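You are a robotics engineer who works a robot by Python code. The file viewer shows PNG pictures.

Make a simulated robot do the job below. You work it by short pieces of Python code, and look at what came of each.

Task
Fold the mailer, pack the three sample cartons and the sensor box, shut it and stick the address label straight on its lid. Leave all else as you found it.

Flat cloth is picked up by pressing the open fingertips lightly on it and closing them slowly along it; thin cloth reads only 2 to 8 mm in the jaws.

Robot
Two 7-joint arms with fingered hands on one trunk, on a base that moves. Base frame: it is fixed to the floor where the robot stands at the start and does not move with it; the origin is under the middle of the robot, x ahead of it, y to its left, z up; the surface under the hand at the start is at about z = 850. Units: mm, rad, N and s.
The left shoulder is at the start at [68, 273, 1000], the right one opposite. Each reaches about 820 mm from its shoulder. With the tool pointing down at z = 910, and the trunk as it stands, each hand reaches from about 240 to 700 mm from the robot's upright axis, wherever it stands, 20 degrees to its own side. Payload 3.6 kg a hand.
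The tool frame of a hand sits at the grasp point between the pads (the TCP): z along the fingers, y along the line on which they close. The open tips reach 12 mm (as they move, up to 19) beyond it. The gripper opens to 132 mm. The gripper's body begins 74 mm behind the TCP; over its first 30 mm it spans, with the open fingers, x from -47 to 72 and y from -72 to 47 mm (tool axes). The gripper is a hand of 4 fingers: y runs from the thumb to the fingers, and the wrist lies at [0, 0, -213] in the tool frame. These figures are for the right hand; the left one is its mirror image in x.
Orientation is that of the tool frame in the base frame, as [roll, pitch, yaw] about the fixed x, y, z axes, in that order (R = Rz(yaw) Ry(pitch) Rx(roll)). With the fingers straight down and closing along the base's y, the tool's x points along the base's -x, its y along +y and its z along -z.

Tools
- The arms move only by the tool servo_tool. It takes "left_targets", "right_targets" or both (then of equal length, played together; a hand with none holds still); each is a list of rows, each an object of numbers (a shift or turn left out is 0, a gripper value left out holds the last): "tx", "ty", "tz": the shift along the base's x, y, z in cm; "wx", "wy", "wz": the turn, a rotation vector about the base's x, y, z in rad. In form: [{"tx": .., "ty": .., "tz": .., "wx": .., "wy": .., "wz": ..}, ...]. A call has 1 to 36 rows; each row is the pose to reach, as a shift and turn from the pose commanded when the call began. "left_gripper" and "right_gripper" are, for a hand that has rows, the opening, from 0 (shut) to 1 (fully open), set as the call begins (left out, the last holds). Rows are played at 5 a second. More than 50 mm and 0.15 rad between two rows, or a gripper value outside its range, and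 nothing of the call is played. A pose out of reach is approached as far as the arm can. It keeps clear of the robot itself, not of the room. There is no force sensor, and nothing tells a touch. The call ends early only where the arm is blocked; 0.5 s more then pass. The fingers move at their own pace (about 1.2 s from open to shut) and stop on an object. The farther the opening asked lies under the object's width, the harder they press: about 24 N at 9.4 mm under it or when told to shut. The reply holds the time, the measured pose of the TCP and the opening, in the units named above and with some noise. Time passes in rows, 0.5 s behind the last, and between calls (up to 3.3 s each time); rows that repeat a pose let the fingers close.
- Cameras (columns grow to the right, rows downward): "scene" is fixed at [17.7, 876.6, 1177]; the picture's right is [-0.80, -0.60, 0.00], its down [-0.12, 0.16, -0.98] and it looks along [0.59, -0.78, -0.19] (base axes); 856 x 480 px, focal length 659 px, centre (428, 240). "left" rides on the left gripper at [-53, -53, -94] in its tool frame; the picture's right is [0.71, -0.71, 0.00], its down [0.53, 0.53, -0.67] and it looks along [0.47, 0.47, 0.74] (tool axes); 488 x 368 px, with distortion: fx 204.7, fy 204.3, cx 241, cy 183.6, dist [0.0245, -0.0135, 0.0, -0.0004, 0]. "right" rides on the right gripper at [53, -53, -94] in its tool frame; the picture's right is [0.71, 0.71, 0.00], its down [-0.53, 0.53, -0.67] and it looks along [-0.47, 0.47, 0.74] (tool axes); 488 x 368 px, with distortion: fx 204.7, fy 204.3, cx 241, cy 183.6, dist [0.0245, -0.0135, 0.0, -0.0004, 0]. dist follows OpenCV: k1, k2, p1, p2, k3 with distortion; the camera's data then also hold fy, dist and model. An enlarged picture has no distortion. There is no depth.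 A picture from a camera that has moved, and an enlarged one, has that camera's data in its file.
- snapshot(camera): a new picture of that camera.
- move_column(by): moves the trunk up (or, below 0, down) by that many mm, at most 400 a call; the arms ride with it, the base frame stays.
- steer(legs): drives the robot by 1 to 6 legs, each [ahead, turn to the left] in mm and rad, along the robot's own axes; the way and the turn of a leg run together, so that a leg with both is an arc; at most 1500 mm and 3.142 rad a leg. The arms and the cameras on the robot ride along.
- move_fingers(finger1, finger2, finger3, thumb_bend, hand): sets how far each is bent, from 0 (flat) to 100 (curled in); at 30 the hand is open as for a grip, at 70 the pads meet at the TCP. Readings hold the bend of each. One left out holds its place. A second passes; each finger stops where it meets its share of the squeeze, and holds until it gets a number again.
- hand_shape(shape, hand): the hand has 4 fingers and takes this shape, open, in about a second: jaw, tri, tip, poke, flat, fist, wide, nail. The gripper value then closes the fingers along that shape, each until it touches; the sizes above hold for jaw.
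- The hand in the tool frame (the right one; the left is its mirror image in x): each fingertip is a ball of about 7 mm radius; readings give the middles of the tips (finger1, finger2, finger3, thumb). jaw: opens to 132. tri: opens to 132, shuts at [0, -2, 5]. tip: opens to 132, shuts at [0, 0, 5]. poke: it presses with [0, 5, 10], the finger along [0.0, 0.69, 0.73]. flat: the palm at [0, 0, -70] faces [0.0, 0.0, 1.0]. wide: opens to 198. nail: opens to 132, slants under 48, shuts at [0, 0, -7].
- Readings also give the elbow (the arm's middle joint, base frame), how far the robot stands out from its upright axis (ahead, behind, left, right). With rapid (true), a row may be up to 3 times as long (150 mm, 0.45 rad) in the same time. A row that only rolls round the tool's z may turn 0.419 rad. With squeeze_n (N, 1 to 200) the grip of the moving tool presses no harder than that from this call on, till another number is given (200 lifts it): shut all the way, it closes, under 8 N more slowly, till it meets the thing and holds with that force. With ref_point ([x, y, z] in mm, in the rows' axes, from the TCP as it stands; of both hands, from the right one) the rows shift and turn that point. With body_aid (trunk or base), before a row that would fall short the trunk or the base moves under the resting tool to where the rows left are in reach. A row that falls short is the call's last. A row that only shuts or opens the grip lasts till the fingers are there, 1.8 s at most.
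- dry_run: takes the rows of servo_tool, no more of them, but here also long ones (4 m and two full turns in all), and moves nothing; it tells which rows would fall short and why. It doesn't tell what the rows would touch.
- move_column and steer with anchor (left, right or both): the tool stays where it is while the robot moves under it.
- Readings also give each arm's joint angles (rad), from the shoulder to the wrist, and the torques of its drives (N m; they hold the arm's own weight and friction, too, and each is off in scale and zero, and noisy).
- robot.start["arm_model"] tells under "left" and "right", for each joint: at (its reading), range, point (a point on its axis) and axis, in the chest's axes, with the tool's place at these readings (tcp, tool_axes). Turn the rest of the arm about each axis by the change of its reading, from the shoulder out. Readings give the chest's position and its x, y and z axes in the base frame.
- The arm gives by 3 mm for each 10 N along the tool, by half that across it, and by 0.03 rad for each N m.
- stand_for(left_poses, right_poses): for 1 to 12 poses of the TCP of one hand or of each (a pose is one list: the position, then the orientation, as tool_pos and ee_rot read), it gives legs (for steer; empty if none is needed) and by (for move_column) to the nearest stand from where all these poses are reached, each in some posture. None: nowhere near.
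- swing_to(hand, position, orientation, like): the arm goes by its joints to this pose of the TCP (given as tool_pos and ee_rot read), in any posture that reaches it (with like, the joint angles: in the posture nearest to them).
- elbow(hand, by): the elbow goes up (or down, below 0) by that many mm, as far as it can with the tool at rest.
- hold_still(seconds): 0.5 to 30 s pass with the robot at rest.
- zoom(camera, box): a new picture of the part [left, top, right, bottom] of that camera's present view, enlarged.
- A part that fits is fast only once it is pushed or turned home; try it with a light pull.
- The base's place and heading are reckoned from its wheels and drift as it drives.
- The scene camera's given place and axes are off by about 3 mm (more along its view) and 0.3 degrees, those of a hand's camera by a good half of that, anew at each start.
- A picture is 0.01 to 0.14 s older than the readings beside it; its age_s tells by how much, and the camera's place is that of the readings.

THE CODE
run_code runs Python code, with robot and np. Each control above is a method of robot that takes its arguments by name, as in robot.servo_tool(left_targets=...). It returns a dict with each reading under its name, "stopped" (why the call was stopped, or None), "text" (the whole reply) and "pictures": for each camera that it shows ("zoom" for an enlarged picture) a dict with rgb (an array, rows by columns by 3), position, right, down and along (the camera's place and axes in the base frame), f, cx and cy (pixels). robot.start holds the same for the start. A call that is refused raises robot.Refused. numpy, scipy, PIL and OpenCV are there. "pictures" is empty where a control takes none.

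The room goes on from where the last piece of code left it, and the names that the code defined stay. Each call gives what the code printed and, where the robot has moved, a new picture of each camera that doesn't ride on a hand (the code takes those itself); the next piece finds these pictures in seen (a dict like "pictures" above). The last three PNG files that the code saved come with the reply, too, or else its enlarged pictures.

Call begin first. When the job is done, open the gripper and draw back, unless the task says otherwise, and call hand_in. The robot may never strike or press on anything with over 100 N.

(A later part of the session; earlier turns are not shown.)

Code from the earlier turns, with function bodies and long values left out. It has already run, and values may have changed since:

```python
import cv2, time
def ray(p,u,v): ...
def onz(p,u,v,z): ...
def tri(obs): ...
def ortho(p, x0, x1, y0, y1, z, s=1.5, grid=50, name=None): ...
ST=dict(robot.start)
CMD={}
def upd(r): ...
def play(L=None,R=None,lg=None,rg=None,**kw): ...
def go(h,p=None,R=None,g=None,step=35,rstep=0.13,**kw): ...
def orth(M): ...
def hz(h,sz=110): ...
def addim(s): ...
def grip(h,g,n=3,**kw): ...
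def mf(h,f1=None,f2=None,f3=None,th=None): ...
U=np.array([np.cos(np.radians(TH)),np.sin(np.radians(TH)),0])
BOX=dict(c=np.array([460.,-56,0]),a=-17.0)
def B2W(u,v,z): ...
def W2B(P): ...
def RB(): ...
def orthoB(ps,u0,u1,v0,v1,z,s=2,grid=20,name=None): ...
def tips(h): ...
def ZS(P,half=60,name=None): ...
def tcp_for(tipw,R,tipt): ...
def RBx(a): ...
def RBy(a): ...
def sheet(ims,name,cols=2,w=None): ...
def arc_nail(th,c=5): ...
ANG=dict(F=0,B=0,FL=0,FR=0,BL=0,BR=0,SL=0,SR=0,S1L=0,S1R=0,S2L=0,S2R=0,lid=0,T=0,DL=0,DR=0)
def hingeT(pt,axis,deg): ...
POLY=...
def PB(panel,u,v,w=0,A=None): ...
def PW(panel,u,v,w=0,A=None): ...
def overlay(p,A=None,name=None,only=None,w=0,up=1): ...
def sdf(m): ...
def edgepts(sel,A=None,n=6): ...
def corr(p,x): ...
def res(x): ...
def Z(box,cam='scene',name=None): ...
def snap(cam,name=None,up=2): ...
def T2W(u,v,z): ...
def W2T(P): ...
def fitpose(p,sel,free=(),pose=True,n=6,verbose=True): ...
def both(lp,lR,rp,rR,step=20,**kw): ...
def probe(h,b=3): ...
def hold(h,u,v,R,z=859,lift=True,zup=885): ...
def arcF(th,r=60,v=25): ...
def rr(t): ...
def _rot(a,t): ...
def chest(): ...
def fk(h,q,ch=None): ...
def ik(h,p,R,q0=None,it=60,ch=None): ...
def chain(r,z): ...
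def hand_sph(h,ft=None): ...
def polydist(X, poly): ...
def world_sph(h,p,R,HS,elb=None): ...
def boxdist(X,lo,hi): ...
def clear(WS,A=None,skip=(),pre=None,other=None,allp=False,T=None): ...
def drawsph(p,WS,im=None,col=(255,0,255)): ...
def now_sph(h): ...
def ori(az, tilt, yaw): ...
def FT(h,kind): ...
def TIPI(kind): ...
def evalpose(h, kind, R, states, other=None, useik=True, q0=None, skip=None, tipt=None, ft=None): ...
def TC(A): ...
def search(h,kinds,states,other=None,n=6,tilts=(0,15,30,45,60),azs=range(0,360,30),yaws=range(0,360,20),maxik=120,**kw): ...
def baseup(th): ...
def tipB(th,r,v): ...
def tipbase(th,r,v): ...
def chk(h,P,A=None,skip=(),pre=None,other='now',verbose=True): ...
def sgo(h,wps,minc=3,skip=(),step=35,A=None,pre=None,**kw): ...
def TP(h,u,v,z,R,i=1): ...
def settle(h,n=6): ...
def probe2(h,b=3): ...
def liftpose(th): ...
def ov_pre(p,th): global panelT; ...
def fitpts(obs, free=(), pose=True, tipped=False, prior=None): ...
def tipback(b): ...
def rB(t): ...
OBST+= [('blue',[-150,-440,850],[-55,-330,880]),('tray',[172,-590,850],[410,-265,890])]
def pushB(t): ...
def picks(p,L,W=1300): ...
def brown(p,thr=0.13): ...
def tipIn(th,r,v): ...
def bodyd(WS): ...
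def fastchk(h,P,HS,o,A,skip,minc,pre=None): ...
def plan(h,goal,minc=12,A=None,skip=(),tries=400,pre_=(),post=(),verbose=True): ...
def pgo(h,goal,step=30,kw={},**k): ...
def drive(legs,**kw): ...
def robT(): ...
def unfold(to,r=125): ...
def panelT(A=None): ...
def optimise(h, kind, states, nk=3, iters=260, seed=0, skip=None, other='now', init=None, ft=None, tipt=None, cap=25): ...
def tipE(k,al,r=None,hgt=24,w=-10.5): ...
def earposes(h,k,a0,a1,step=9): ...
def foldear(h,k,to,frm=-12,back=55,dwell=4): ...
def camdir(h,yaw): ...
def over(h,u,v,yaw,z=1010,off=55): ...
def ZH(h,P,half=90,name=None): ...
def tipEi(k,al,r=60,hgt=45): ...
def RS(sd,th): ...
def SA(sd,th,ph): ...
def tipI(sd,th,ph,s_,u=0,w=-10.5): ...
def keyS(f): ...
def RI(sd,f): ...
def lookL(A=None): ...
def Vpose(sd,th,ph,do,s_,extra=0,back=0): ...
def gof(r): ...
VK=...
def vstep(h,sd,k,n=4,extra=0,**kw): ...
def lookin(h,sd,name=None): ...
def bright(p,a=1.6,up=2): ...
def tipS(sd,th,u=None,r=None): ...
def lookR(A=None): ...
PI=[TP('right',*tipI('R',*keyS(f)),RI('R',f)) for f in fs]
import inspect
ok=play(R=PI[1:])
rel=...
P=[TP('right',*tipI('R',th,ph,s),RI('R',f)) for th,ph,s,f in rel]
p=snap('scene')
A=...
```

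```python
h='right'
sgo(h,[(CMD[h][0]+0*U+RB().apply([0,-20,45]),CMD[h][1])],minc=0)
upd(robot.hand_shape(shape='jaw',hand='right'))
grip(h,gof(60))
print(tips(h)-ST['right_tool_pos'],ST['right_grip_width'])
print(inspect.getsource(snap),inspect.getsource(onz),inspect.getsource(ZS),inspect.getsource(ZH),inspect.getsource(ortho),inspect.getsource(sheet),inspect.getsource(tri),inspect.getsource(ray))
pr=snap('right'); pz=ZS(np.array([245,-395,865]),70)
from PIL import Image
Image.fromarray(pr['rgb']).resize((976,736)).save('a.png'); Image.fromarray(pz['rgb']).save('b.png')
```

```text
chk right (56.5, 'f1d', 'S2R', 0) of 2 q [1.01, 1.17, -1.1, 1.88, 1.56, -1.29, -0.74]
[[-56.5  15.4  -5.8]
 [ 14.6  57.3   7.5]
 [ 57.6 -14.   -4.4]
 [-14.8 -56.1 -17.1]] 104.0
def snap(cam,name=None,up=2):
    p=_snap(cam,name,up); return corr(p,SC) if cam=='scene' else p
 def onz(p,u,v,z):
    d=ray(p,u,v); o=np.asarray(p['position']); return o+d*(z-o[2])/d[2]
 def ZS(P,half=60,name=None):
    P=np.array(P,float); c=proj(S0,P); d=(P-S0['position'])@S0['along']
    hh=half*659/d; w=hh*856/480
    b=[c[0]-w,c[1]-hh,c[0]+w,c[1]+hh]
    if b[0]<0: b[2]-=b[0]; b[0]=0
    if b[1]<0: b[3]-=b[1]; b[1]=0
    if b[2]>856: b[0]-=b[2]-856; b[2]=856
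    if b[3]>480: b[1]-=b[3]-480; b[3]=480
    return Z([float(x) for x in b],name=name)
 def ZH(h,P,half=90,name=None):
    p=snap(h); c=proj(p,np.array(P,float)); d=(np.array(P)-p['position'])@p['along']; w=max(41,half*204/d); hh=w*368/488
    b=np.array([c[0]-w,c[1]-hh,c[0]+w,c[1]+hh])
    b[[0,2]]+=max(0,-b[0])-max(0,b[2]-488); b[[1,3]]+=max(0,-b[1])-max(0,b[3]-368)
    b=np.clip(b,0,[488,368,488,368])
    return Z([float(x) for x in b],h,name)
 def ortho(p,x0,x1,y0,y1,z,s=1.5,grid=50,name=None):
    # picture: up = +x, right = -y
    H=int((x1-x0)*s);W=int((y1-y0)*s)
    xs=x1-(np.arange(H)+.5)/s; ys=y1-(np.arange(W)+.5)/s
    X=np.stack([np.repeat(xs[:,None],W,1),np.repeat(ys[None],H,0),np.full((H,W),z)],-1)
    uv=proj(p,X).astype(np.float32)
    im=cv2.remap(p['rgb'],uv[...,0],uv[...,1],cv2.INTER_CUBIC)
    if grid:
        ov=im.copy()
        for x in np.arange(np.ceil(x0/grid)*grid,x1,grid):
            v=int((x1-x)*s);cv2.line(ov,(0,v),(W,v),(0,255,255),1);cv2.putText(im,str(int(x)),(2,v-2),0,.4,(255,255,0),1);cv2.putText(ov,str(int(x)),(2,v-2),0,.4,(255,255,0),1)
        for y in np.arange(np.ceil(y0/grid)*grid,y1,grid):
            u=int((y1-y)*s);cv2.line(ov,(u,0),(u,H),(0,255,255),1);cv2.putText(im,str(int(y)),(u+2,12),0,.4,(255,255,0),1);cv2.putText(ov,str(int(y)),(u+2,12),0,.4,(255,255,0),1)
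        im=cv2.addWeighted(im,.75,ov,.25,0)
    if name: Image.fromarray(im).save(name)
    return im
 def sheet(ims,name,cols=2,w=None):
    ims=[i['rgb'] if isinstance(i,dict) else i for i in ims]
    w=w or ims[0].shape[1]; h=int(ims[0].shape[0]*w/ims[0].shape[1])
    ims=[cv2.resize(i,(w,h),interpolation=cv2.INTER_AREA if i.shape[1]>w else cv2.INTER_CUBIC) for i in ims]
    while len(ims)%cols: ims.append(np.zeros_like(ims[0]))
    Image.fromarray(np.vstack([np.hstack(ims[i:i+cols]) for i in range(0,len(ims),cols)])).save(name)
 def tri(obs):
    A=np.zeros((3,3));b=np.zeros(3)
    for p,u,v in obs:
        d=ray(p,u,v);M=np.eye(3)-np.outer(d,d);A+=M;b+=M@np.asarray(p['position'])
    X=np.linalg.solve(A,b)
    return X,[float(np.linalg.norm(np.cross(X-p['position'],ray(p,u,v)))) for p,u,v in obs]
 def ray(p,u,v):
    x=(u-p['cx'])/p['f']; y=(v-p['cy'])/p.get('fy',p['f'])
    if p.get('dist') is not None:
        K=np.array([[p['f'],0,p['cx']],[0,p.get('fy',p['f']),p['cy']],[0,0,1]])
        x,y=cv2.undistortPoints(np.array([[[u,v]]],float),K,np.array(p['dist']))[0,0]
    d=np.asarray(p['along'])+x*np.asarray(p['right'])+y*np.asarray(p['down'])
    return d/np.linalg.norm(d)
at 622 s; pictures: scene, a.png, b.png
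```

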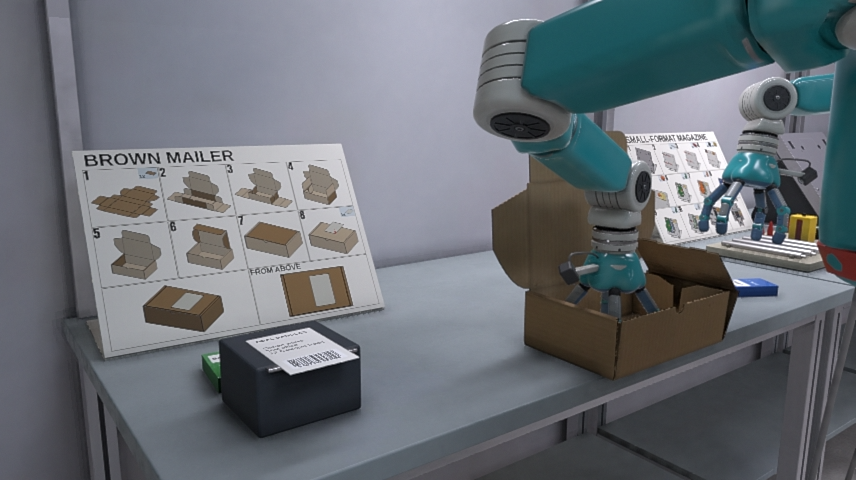

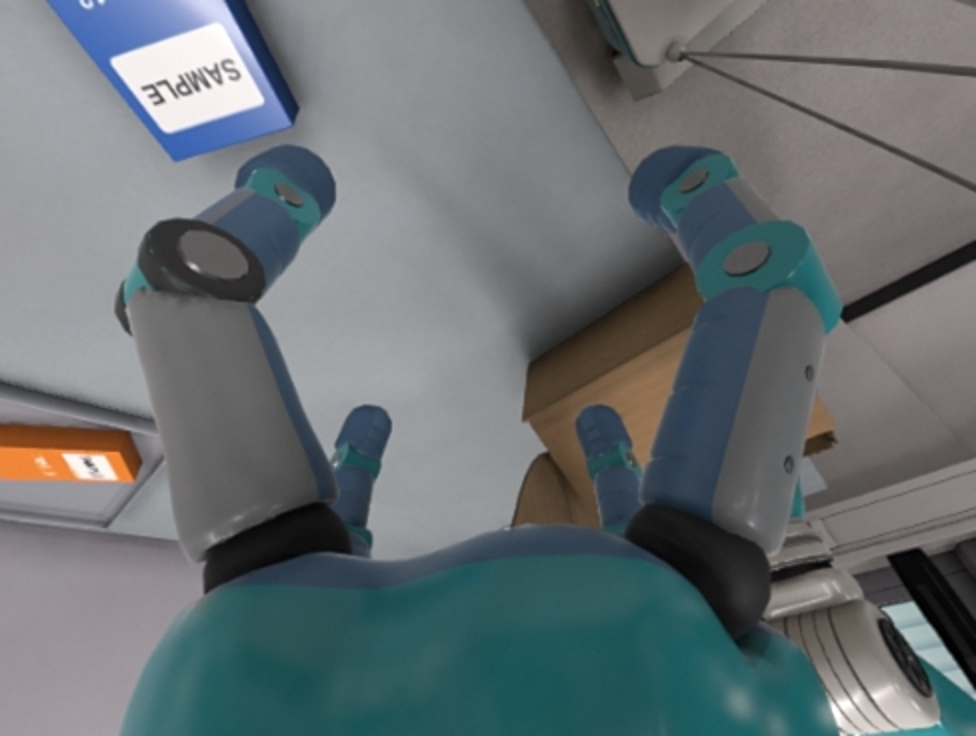

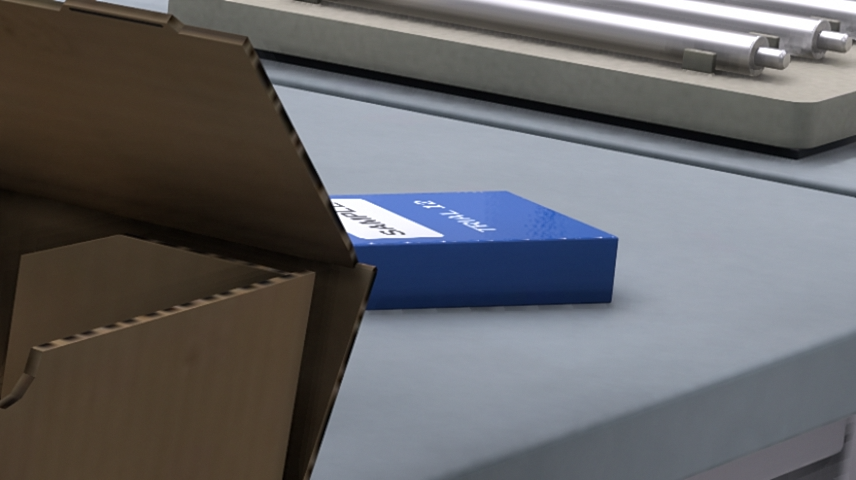

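```python
b1=onz(pz,612,302,850); print('bottom corner',W2B(b1))
# height from the vertical edge
d=ray(pz,618,237); o=pz['position']; t=np.linalg.norm((b1-o)[:2])/np.linalg.norm(d[:2]); ztop=o[2]+t*d[2]; print('ztop',ztop)
print('scene top',W2B(onz(pz,618,237,ztop)),W2B(onz(pz,508,191,ztop)))
print('hand top',W2B(onz(pr,175/2,160/2,ztop)),W2B(onz(pr,293/2,124/2,ztop)),'bottom',W2B(onz(pr,299/2,108/2,850)))
for b in (45,30,15,6,0):
    g,r,A,t=Vpose('R',*VK[0],back=b)
    WS=world_sph('right',g[0],g[1],hand_sph('right'),None) if False else None
    HS=hand_sph('right'); X=g[0]+g[1].apply(HS[0][:,:3]); Xb=W2B(X); i=(Xb[:,2]-HS[0][:,3]).argsort()[:3]
    print(b,[(HS[1][k],Xb[k].round(0).tolist(),HS[0][k,3]) for k in i])
```

```text
bottom corner [  -1.8 -425.2  850. ]
ztop 869.4036006001143
scene top [  -1.5 -425.   869.4] [  44.6 -451.1  869.4]
hand top [  87.7 -367.6  869.4] [  41.1 -342.3  869.4] bottom [  41.9 -342.   850. ]
45 [(np.str_('cam'), [-0.0, -309.0, 898.0], np.float64(20.0)), (np.str_('f3d'), [43.0, -192.0, 904.0], np.float64(7.5)), (np.str_('f3d'), [44.0, -198.0, 905.0], np.float64(7.5))]
30 [(np.str_('cam'), [-0.0, -294.0, 893.0], np.float64(20.0)), (np.str_('f3d'), [43.0, -178.0, 899.0], np.float64(7.5)), (np.str_('f3d'), [44.0, -184.0, 900.0], np.float64(7.5))]
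15 [(np.str_('cam'), [0.0, -280.0, 889.0], np.float64(20.0)), (np.str_('f3d'), [43.0, -164.0, 895.0], np.float64(7.5)), (np.str_('f3d'), [44.0, -169.0, 896.0], np.float64(7.5))]
6 [(np.str_('cam'), [-0.0, -272.0, 886.0], np.float64(20.0)), (np.str_('f3d'), [43.0, -155.0, 892.0], np.float64(7.5)), (np.str_('f3d'), [44.0, -161.0, 893.0], np.float64(7.5))]
0 [(np.str_('cam'), [0.0, -266.0, 884.0], np.float64(20.0)), (np.str_('f3d'), [43.0, -149.0, 890.0], np.float64(7.5)), (np.str_('f3d'), [44.0, -155.0, 891.0], np.float64(7.5))]
at 622 s; pictures: none, as the robot has not moved
```

```python
BLUE_W=np.array([B2W(*c,869.5) for c in [(-1.5,-425),(44.6,-451.1),(87.7,-367.6),(41.1,-342.3)]]); print(BLUE_W,W2T(BLUE_W))
bt=W2T(BLUE_W)
OBST[4]=('blue',[bt[:,0].min(),bt[:,1].min(),850],[bt[:,0].max(),bt[:,1].max(),871]); print(OBST[4])
g=Vpose('R',*VK[0],back=45)[0]
print(chk('right',[g]))
pgo('right',g,minc=6)
print(W2B(tips('right')))
p=snap('scene'); overlay(ZS(B2W(0,-160,910),130),ANG,'ov2.png')
```

```text
[[ 198.8 -414.5  869.5]
 [ 234.8 -453.3  869.5]
 [ 301.1 -386.8  869.5]
 [ 264.4 -348.6  869.5]] [[-145.5 -418.2  869.5]
 [ -99.7 -444.9  869.5]
 [ -55.6 -361.9  869.5]
 [-101.8 -336.   869.5]]
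('blue', [np.float64(-145.4773657771544), np.float64(-444.8588850951113), 850], [np.float64(-55.55190452345218), np.float64(-336.0230715045762), 871])
  chk right (23.6, 'cam', 'blue', 0) of 1 q [0.47, 0.88, -0.72, 1.54, 2.28, -0.99, -2.36]
(23.6, 'cam', 'blue', 0)
  plan right try 0 spare 23.6 n 12
[[ -42.5 -193.3  908.2]
 [ -42.8 -167.6  987.8]
 [  41.2 -168.2  987.2]
 [  41.1 -194.8  906.9]]
at 625 s; pictures: scene, ov2.png
```

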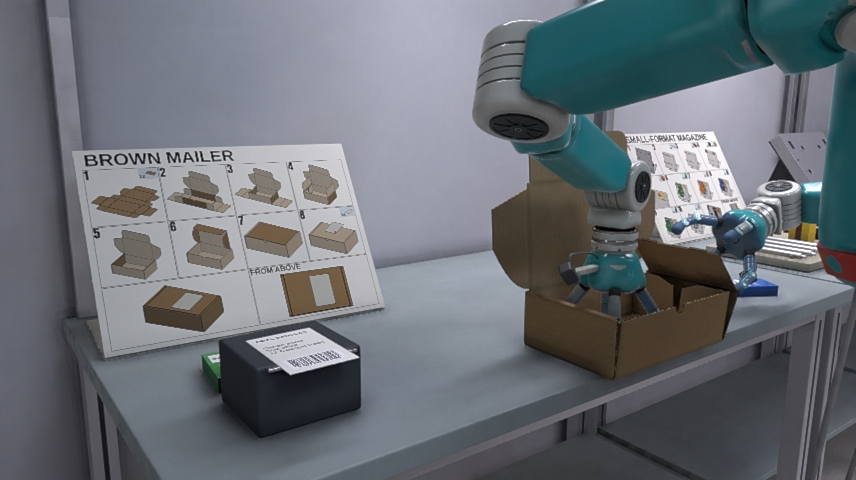

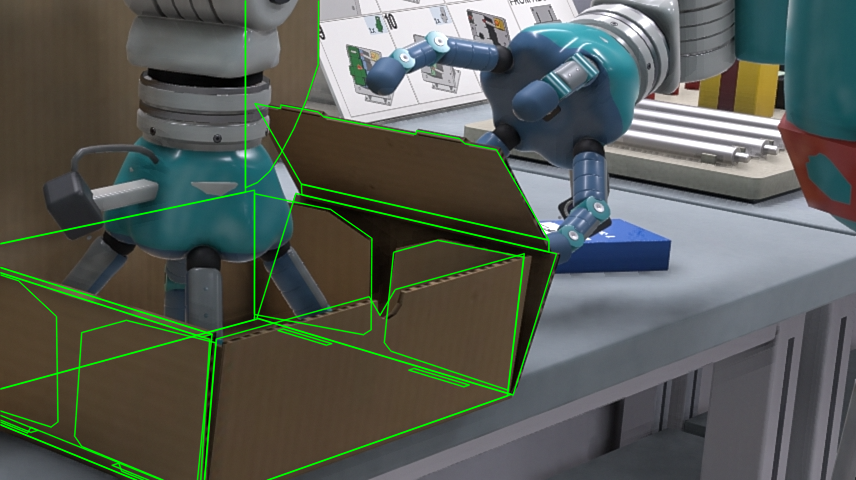

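```python
g=Vpose('R',*VK[0],back=6)[0]
sgo('right',[g],minc=-3,step=15)
o=now_sph('left')
for k in VK[:10]:
    gg,r,A,t=Vpose('R',*k); AA=dict(ANG); AA.update(A)
    HS=hand_sph('right',ft=[[r,0,5],[0,r,5],[-r,0,5],[0,-r,5]])
    q,e,PP=ik('right',gg[0],gg[1],None)
    c=clear(world_sph('right',gg[0],gg[1],HS,PP[3]),AA,skip=(('f','SR'),('f','S2R'),('f','S1R')),other=o)
    print(k,round(t),np.round(c[0],1),c[1:],round(e,4))
for k in VK[:4]:
    A=vstep('right','R',k)
AA=dict(ANG); AA.update(A)
overlay(ZS(B2W(0,-120,910),130),AA,'ov2.png')
```

```text
chk right (5.3, 'f0d', 'SR', 2) of 3 q [0.47, 0.79, -0.72, 1.53, 2.18, -0.95, -2.3]
(68, 66, 27, 45) 72 13.9 (np.str_('cam'), 'table') 0.0007
(80, 72, 29, 45) 57 8.2 (np.str_('f3d'), 'BR') 0.0
(90, 82, 30, 45) 42 0.4 (np.str_('f3d'), 'BR') 0.0001
(90, 97, 31, 45) 33 0.3 (np.str_('f3d'), 'BR') 0.0
(90, 112, 33, 45) 26 0.2 (np.str_('f3d'), 'BR') 0.0001
(90, 127, 35, 45) 18 -0.0 (np.str_('f3d'), 'BR') 0.0015
(90, 141, 37, 45) 11 -0.2 (np.str_('f3d'), 'BR') 0.0
(90, 153, 39, 45) 6 -0.5 (np.str_('f3d'), 'BR') 0.0001
(90, 164, 41, 45) 2 -0.7 (np.str_('f3d'), 'BR') 0.0002
(90, 174, 43, 45) -1 -0.9 (np.str_('f3d'), 'BR') 0.0004
(68, 66, 27, 45) r 55 w 92.3 tips v,z [[-149.0, 894.0], [-125.0, 968.0], [-125.0, 967.0], [-149.0, 894.0]] err [ 1.1 -0.9  0.8]
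(80, 72, 29, 45) r 56 w 92.3 tips v,z [[-139.0, 897.0], [-98.0, 962.0], [-98.0, 961.0], [-139.0, 896.0]] err [ 0.4 -0.7  0.2]
(90, 82, 30, 45) r 54 w 94.9 tips v,z [[-132.0, 900.0], [-74.0, 950.0], [-75.0, 950.0], [-131.0, 900.0]] err [ 2.3 -0.8  2.2]
(90, 97, 31, 45) r 51 w 93.4 tips v,z [[-132.0, 897.0], [-67.0, 940.0], [-69.0, 940.0], [-132.0, 898.0]] err [ 2.3 -0.9  1.6]
at 631 s; pictures: scene, ov2.png
```

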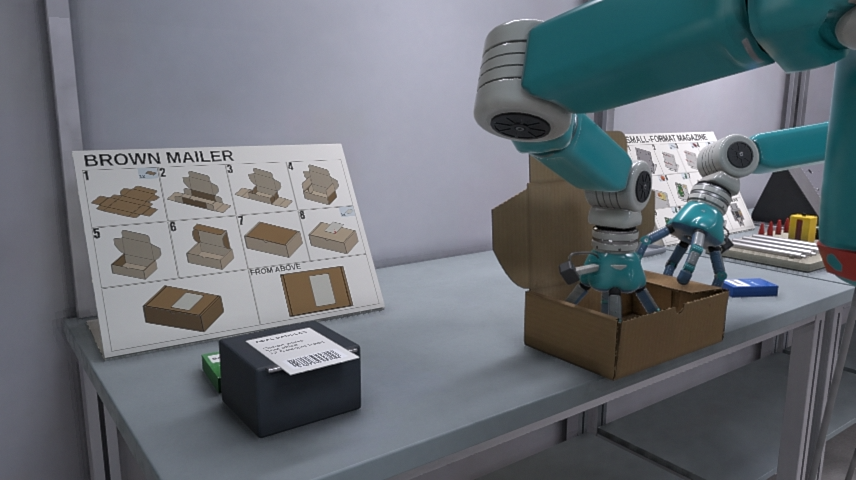

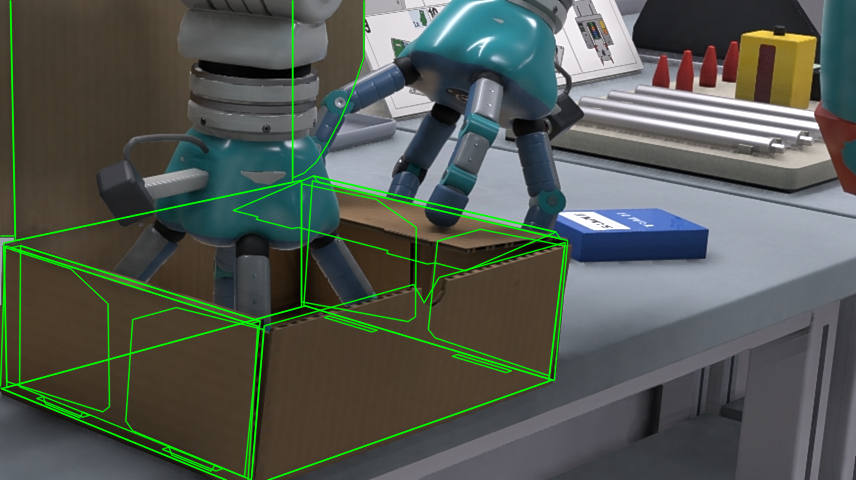

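```python
for k in VK[4:7]:
    A=vstep('right','R',k)
AA=dict(ANG); AA.update(A)
overlay(ZS(B2W(0,-120,910),110),AA,'ov2.png',only=('F','B','SR','S2R'))
```

```text
(90, 112, 33, 45) r 48 w 82.8 tips v,z [[-132.0, 896.0], [-70.0, 925.0], [-71.0, 927.0], [-133.0, 898.0]] err [-0.6 -1.4  2.8]
(90, 127, 35, 45) r 43 w 71.8 tips v,z [[-131.0, 895.0], [-75.0, 914.0], [-75.0, 913.0], [-132.0, 895.0]] err [ 0.8 -1.1  2.4]
(90, 141, 37, 45) r 38 w 60.9 tips v,z [[-131.0, 892.0], [-79.0, 902.0], [-79.0, 902.0], [-132.0, 893.0]] err [ 0.1 -0.7  2. ]
at 635 s; pictures: scene, ov2.png
```

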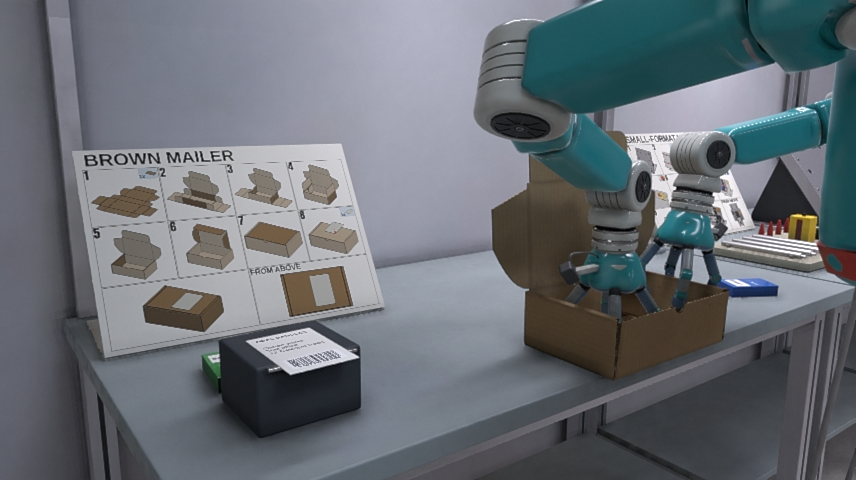

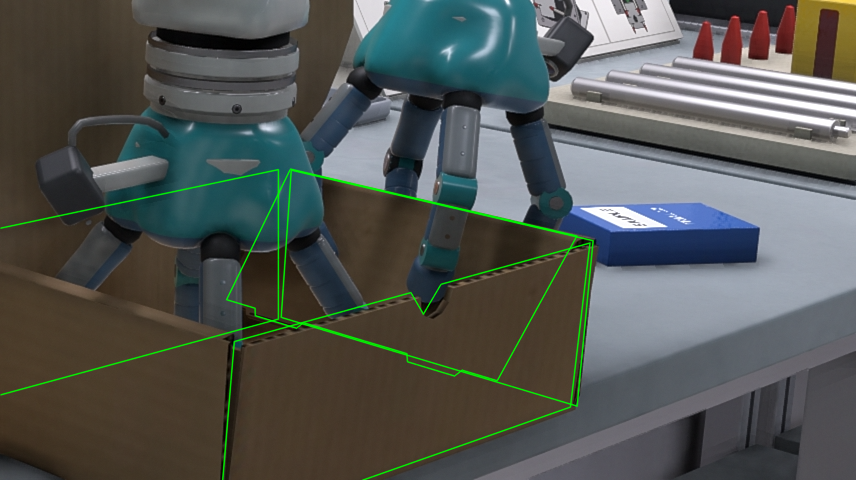

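```python
for k in VK[7:9]:
    A=vstep('right','R',k)
grip('right',gof(29))
go('right',B2W(0,-115,876),ori(-90,0,45),step=5)
print(W2B(tips('right')),ST['right_grip_width'])
grip('right',0.0,8)
print(W2B(tips('right')),ST['right_grip_width'],W2B(ST['right_tool_pos']))
ANG.update(SA('R',90,180))
overlay(ZS(B2W(0,-120,910),110),ANG,'ov2.png',only=('F','B','SR','S2R'))
```

```text
(90, 153, 39, 45) r 32 w 50.5 tips v,z [[-131.0, 891.0], [-86.0, 895.0], [-86.0, 896.0], [-132.0, 891.0]] err [-0.3 -0.8  2.5]
(90, 164, 41, 45) r 27 w 41.2 tips v,z [[-131.0, 888.0], [-89.0, 888.0], [-90.0, 888.0], [-132.0, 886.0]] err [0.2 0.9 1.1]
[[ -19.3 -130.   877.5]
 [ -19.3  -87.6  879.1]
 [  22.8  -87.8  879.1]
 [  21.7 -129.8  876.7]] 43.4
[[  -3.2 -121.4  876.9]
 [  -9.6 -103.5  877.4]
 [  13.1 -103.7  877.5]
 [   6.4 -121.1  878.2]] 24.7 [   1.6 -115.5  878.7]
at 643 s; pictures: scene, ov2.png
```

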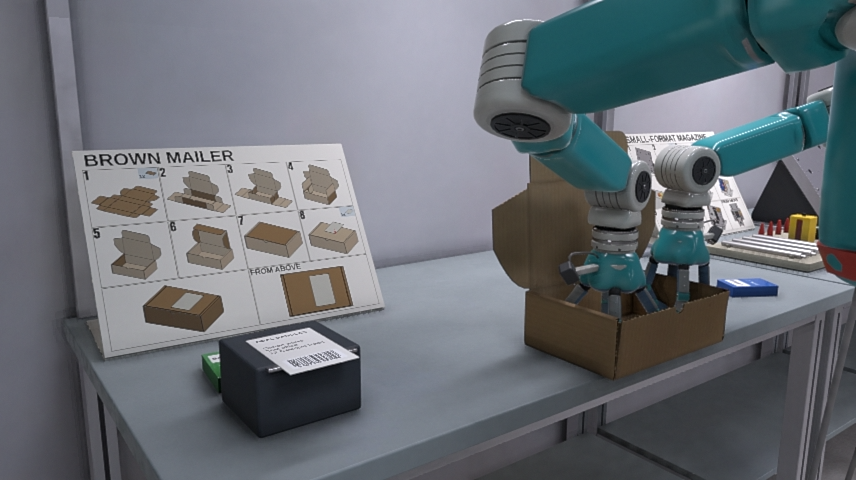

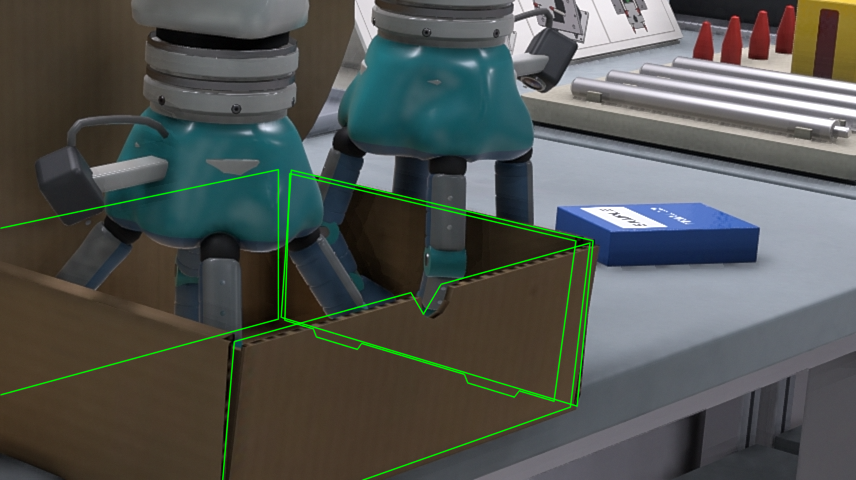

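```python
go('left',B2W(-3,45,880),None,step=10)
sgo('left',[(B2W(-3,55,975),ori(0,0,135))],minc=0)
grip('left',1.0,4)
pl=snap('left')
a=lookin('left','R')
ph=ZH('left',B2W(0,-112,860),80)
Image.fromarray(np.array(a)).save('a.png') if not isinstance(a,Image.Image) else a.save('a.png')
Image.fromarray(cv2.resize(cv2.convertScaleAbs(ph['rgb'],alpha=2.0),None,fx=2,fy=2,interpolation=cv2.INTER_CUBIC)).save('b.png')
```

```text
  chk left (14.9, 'f3m', 'S2L', 0) of 3 q [1.51, 0.56, -1.54, 1.66, 1.56, -1.29, -0.98]
at 647 s; pictures: scene, a.png, b.png
```

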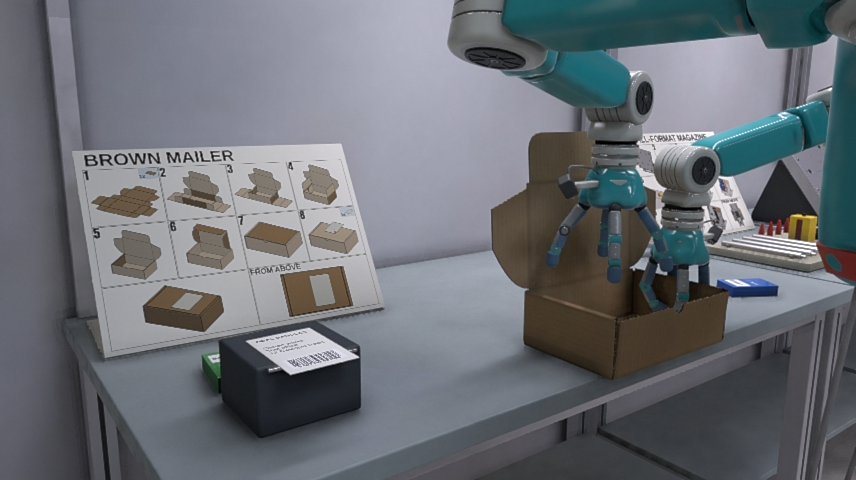

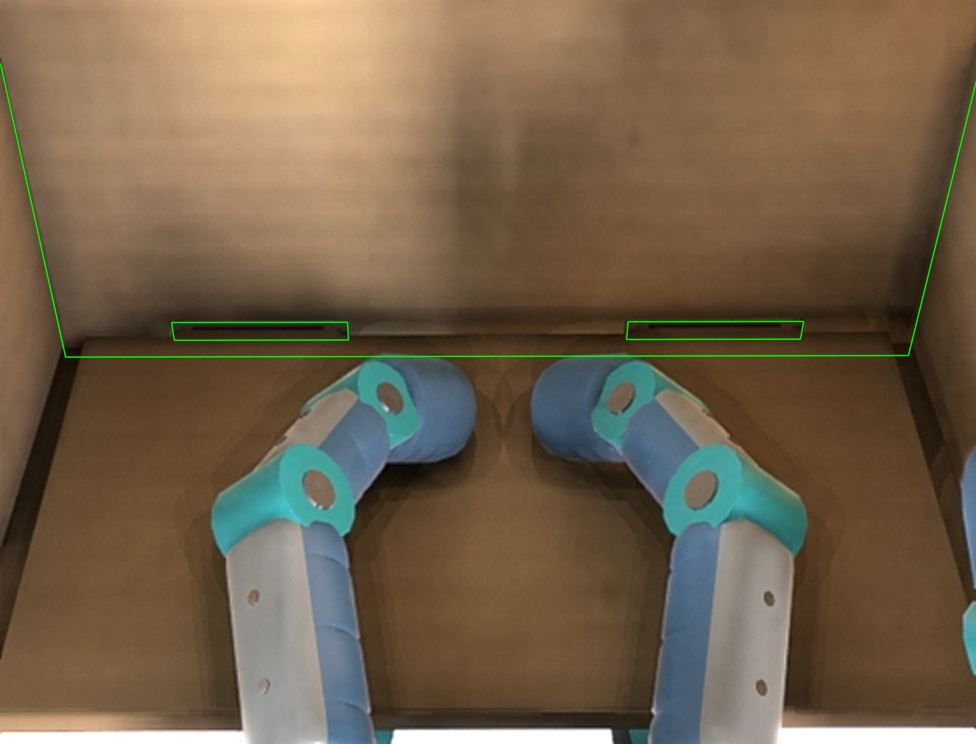

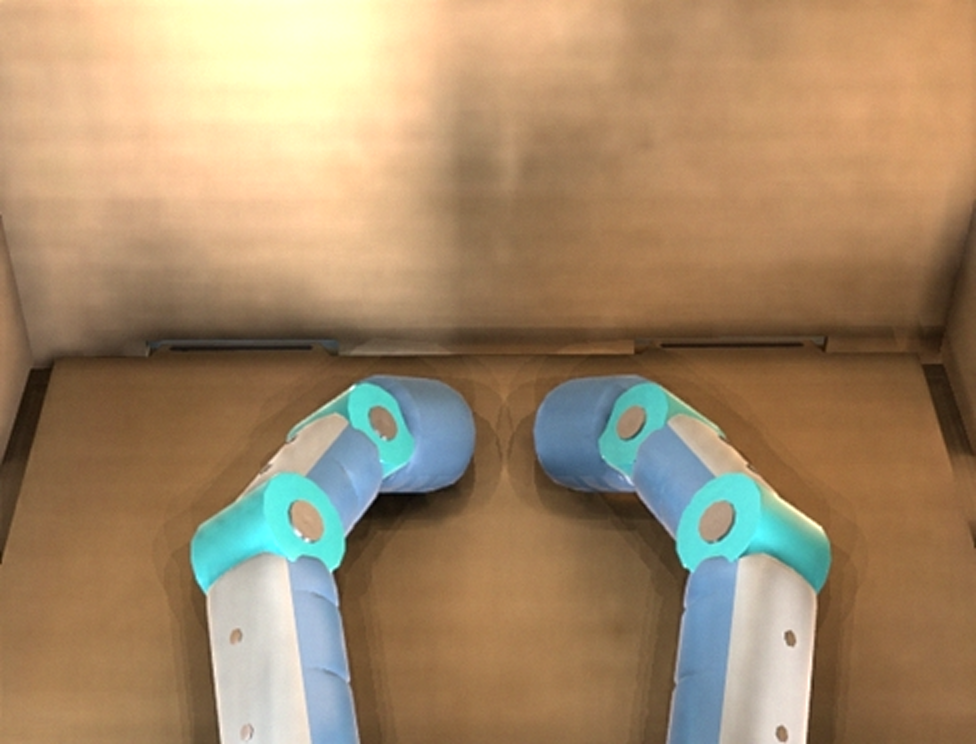

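```python
grip('right',gof(32),6)
go('right',B2W(0,-115,965),None,step=20)
print(W2B(tips('right')))
ph=ZH('left',B2W(0,-112,870),85)
Image.fromarray(bright(ph,1.9)).save('b.png')
overlay(ZS(B2W(0,0,900),130),ANG,'ov2.png',only=('F','B','SR','SL','lid'))
```

```text
[[ -20.  -138.6  963.2]
 [ -19.1  -93.3  961.9]
 [  25.   -94.6  962.5]
 [  25.8 -138.6  962.6]]
at 651 s; pictures: scene, b.png, ov2.png
```

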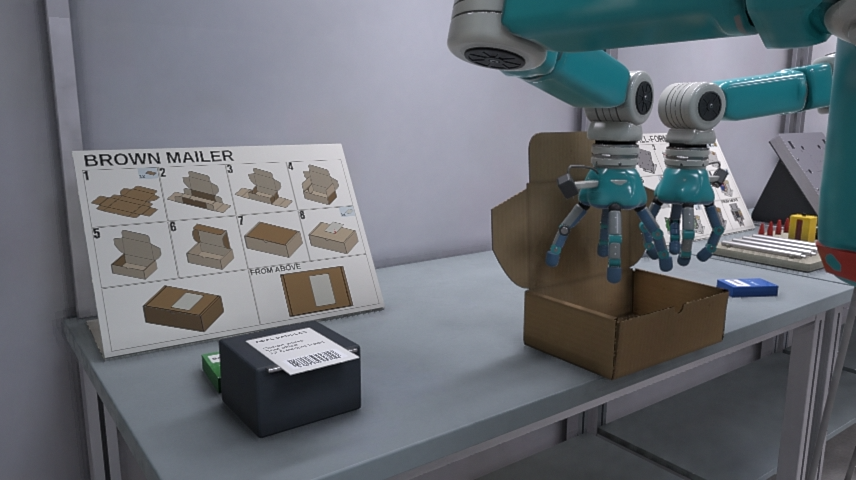

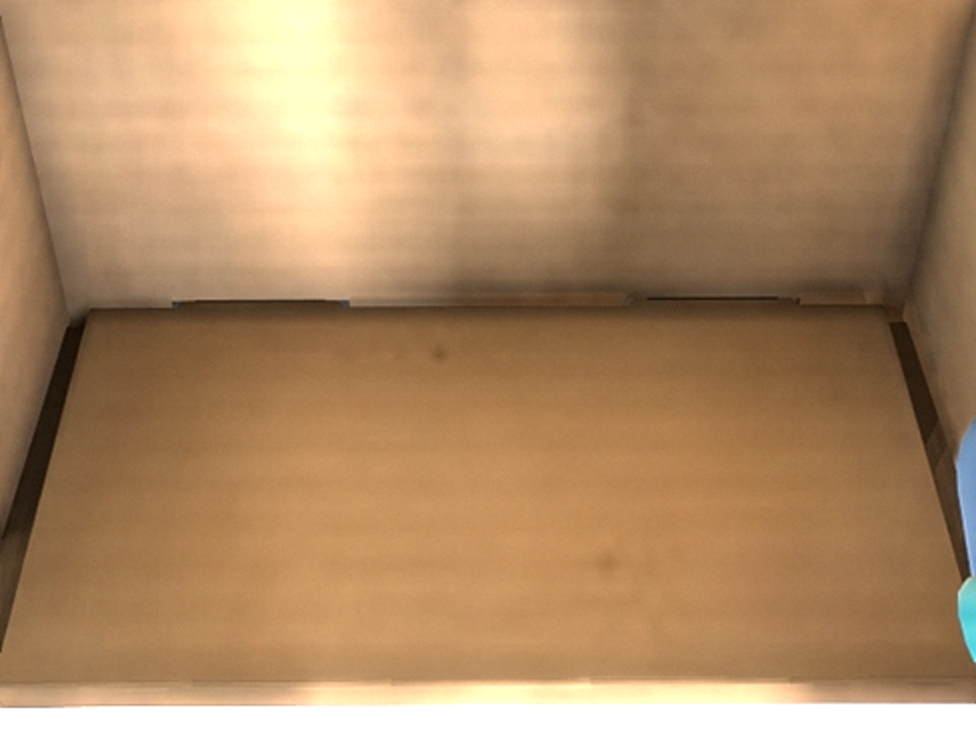

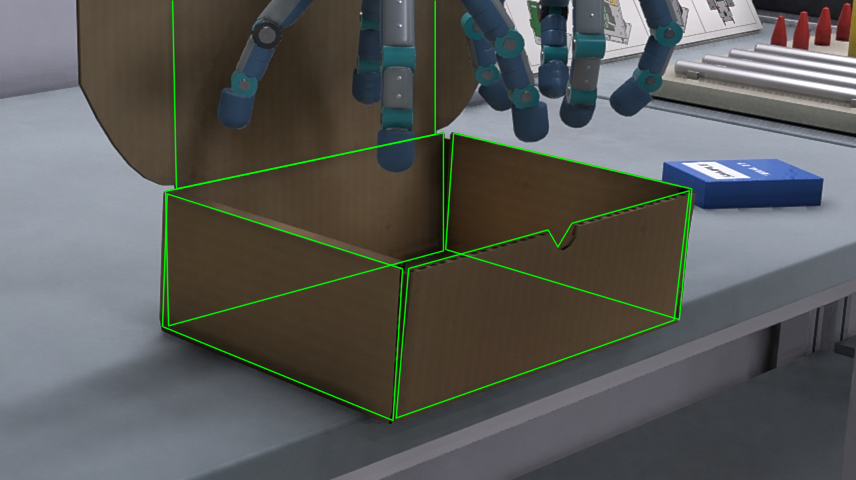

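```python
print({k:np.round(POLY[k],0).tolist() for k in ('DL','T','lid','FL','F')})
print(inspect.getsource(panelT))
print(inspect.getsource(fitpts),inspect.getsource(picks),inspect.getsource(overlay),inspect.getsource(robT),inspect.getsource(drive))
sgo('right',[(B2W(0,-150,1000),None),(B2W(10,-300,1000),None)],minc=5)
grip('left',0.8)
sgo('left',[(B2W(5,0,975),ori(0,0,135)),(B2W(5,0,876),ori(0,0,135))],minc=3)
print(W2B(tips('left')))
print({k:ST[k] for k in ST if 'out' in k or 'base' in k})
```

```text
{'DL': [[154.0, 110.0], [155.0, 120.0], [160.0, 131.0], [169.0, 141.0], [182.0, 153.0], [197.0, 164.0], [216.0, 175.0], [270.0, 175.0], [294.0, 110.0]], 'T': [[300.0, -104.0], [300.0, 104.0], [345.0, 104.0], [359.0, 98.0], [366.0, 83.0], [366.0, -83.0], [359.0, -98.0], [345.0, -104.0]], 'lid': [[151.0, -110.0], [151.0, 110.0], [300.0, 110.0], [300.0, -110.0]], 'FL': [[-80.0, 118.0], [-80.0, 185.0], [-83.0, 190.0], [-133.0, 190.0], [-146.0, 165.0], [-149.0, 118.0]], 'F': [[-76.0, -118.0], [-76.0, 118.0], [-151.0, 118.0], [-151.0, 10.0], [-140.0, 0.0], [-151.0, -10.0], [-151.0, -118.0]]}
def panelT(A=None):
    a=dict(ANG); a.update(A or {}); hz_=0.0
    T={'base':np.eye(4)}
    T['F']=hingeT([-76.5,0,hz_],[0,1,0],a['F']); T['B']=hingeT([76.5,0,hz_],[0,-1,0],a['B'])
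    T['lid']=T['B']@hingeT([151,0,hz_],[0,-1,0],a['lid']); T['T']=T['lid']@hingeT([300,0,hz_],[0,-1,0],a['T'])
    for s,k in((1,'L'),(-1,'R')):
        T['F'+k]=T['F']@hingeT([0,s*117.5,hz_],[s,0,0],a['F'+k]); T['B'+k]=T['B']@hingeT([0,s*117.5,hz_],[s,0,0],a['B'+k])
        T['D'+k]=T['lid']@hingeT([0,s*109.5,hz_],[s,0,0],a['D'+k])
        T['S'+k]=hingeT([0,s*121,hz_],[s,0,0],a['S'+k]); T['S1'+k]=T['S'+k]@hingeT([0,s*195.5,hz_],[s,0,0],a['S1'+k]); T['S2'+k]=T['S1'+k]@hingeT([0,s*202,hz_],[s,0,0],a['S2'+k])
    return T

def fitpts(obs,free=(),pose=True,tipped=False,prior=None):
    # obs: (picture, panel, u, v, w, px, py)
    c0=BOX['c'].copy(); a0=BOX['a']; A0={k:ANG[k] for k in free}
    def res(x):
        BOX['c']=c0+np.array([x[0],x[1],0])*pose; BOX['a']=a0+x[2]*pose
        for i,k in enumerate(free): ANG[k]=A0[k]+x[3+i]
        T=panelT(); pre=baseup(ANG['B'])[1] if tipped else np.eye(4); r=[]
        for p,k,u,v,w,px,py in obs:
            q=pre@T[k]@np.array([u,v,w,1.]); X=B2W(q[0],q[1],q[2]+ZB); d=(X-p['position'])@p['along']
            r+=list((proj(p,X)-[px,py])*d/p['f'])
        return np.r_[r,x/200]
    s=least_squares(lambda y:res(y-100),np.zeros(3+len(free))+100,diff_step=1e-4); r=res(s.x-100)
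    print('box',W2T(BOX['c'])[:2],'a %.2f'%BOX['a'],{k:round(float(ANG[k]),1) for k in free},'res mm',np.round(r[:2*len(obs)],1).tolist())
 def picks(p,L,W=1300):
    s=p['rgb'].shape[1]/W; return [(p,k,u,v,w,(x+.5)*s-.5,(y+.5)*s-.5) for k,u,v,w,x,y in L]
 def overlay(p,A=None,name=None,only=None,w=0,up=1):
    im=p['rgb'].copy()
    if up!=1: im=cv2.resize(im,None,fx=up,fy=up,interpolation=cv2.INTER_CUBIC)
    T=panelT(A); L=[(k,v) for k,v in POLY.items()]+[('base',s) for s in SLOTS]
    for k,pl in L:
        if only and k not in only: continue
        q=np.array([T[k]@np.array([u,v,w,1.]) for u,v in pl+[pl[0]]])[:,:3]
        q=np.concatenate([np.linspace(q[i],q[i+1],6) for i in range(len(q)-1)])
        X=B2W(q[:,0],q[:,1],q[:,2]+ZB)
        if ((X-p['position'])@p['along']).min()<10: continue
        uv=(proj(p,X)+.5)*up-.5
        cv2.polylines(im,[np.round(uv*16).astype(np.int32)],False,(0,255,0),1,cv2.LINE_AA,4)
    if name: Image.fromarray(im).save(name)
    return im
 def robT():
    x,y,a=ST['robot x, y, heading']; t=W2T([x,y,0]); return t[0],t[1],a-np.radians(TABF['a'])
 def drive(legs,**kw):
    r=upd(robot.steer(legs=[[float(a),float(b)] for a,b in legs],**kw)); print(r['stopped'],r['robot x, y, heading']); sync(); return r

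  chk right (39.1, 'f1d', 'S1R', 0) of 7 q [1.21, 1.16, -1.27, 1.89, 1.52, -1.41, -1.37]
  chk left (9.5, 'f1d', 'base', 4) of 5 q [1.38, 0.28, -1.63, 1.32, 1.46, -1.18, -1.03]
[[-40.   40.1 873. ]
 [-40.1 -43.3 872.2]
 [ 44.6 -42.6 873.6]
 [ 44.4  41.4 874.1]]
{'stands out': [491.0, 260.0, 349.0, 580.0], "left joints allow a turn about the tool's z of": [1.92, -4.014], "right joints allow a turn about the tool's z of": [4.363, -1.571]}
at 656 s; pictures: scene
```

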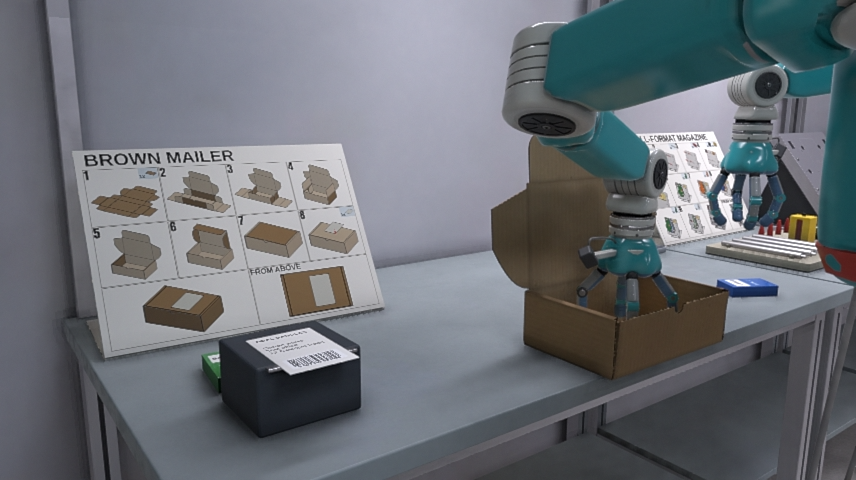

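```python
go('left',B2W(5+92,0,876),None,step=8)
print(W2B(tips('left')))
go('left',B2W(5+92-22,0,876),None,step=15)
go('left',B2W(5+92-22,0,980),None,step=30)
BOX['c']=B2W(69,0,0)*[1,1,0]
print(W2T(BOX['c']))
sgo('left',[(B2W(-10,260,1020),None)],minc=3)
pz=ZS(B2W(0,0,960),190)
im=overlay(pz,ANG,up=1300/856,only=('F','B','SR','SL','lid','T','DL','DR'))
Image.fromarray(im).save('a.png')
Image.fromarray(cv2.resize(cv2.convertScaleAbs(pz['rgb'],alpha=1.4),None,fx=1300/856,fy=1300/856,interpolation=cv2.INTER_CUBIC)).save('b.png')
```

```text
[[ 52.3  41.8 872. ]
 [ 52.2 -41.7 871.4]
 [136.9 -40.9 872.6]
 [135.8  42.5 872.8]]
[-69.6   5.9   0. ]
  chk left (30.1, 'f2m', 'lid', 0) of 8 q [1.45, 1.03, -1.5, 1.63, 1.66, -1.33, -1.5]
at 665 s; pictures: scene, a.png, b.png
```

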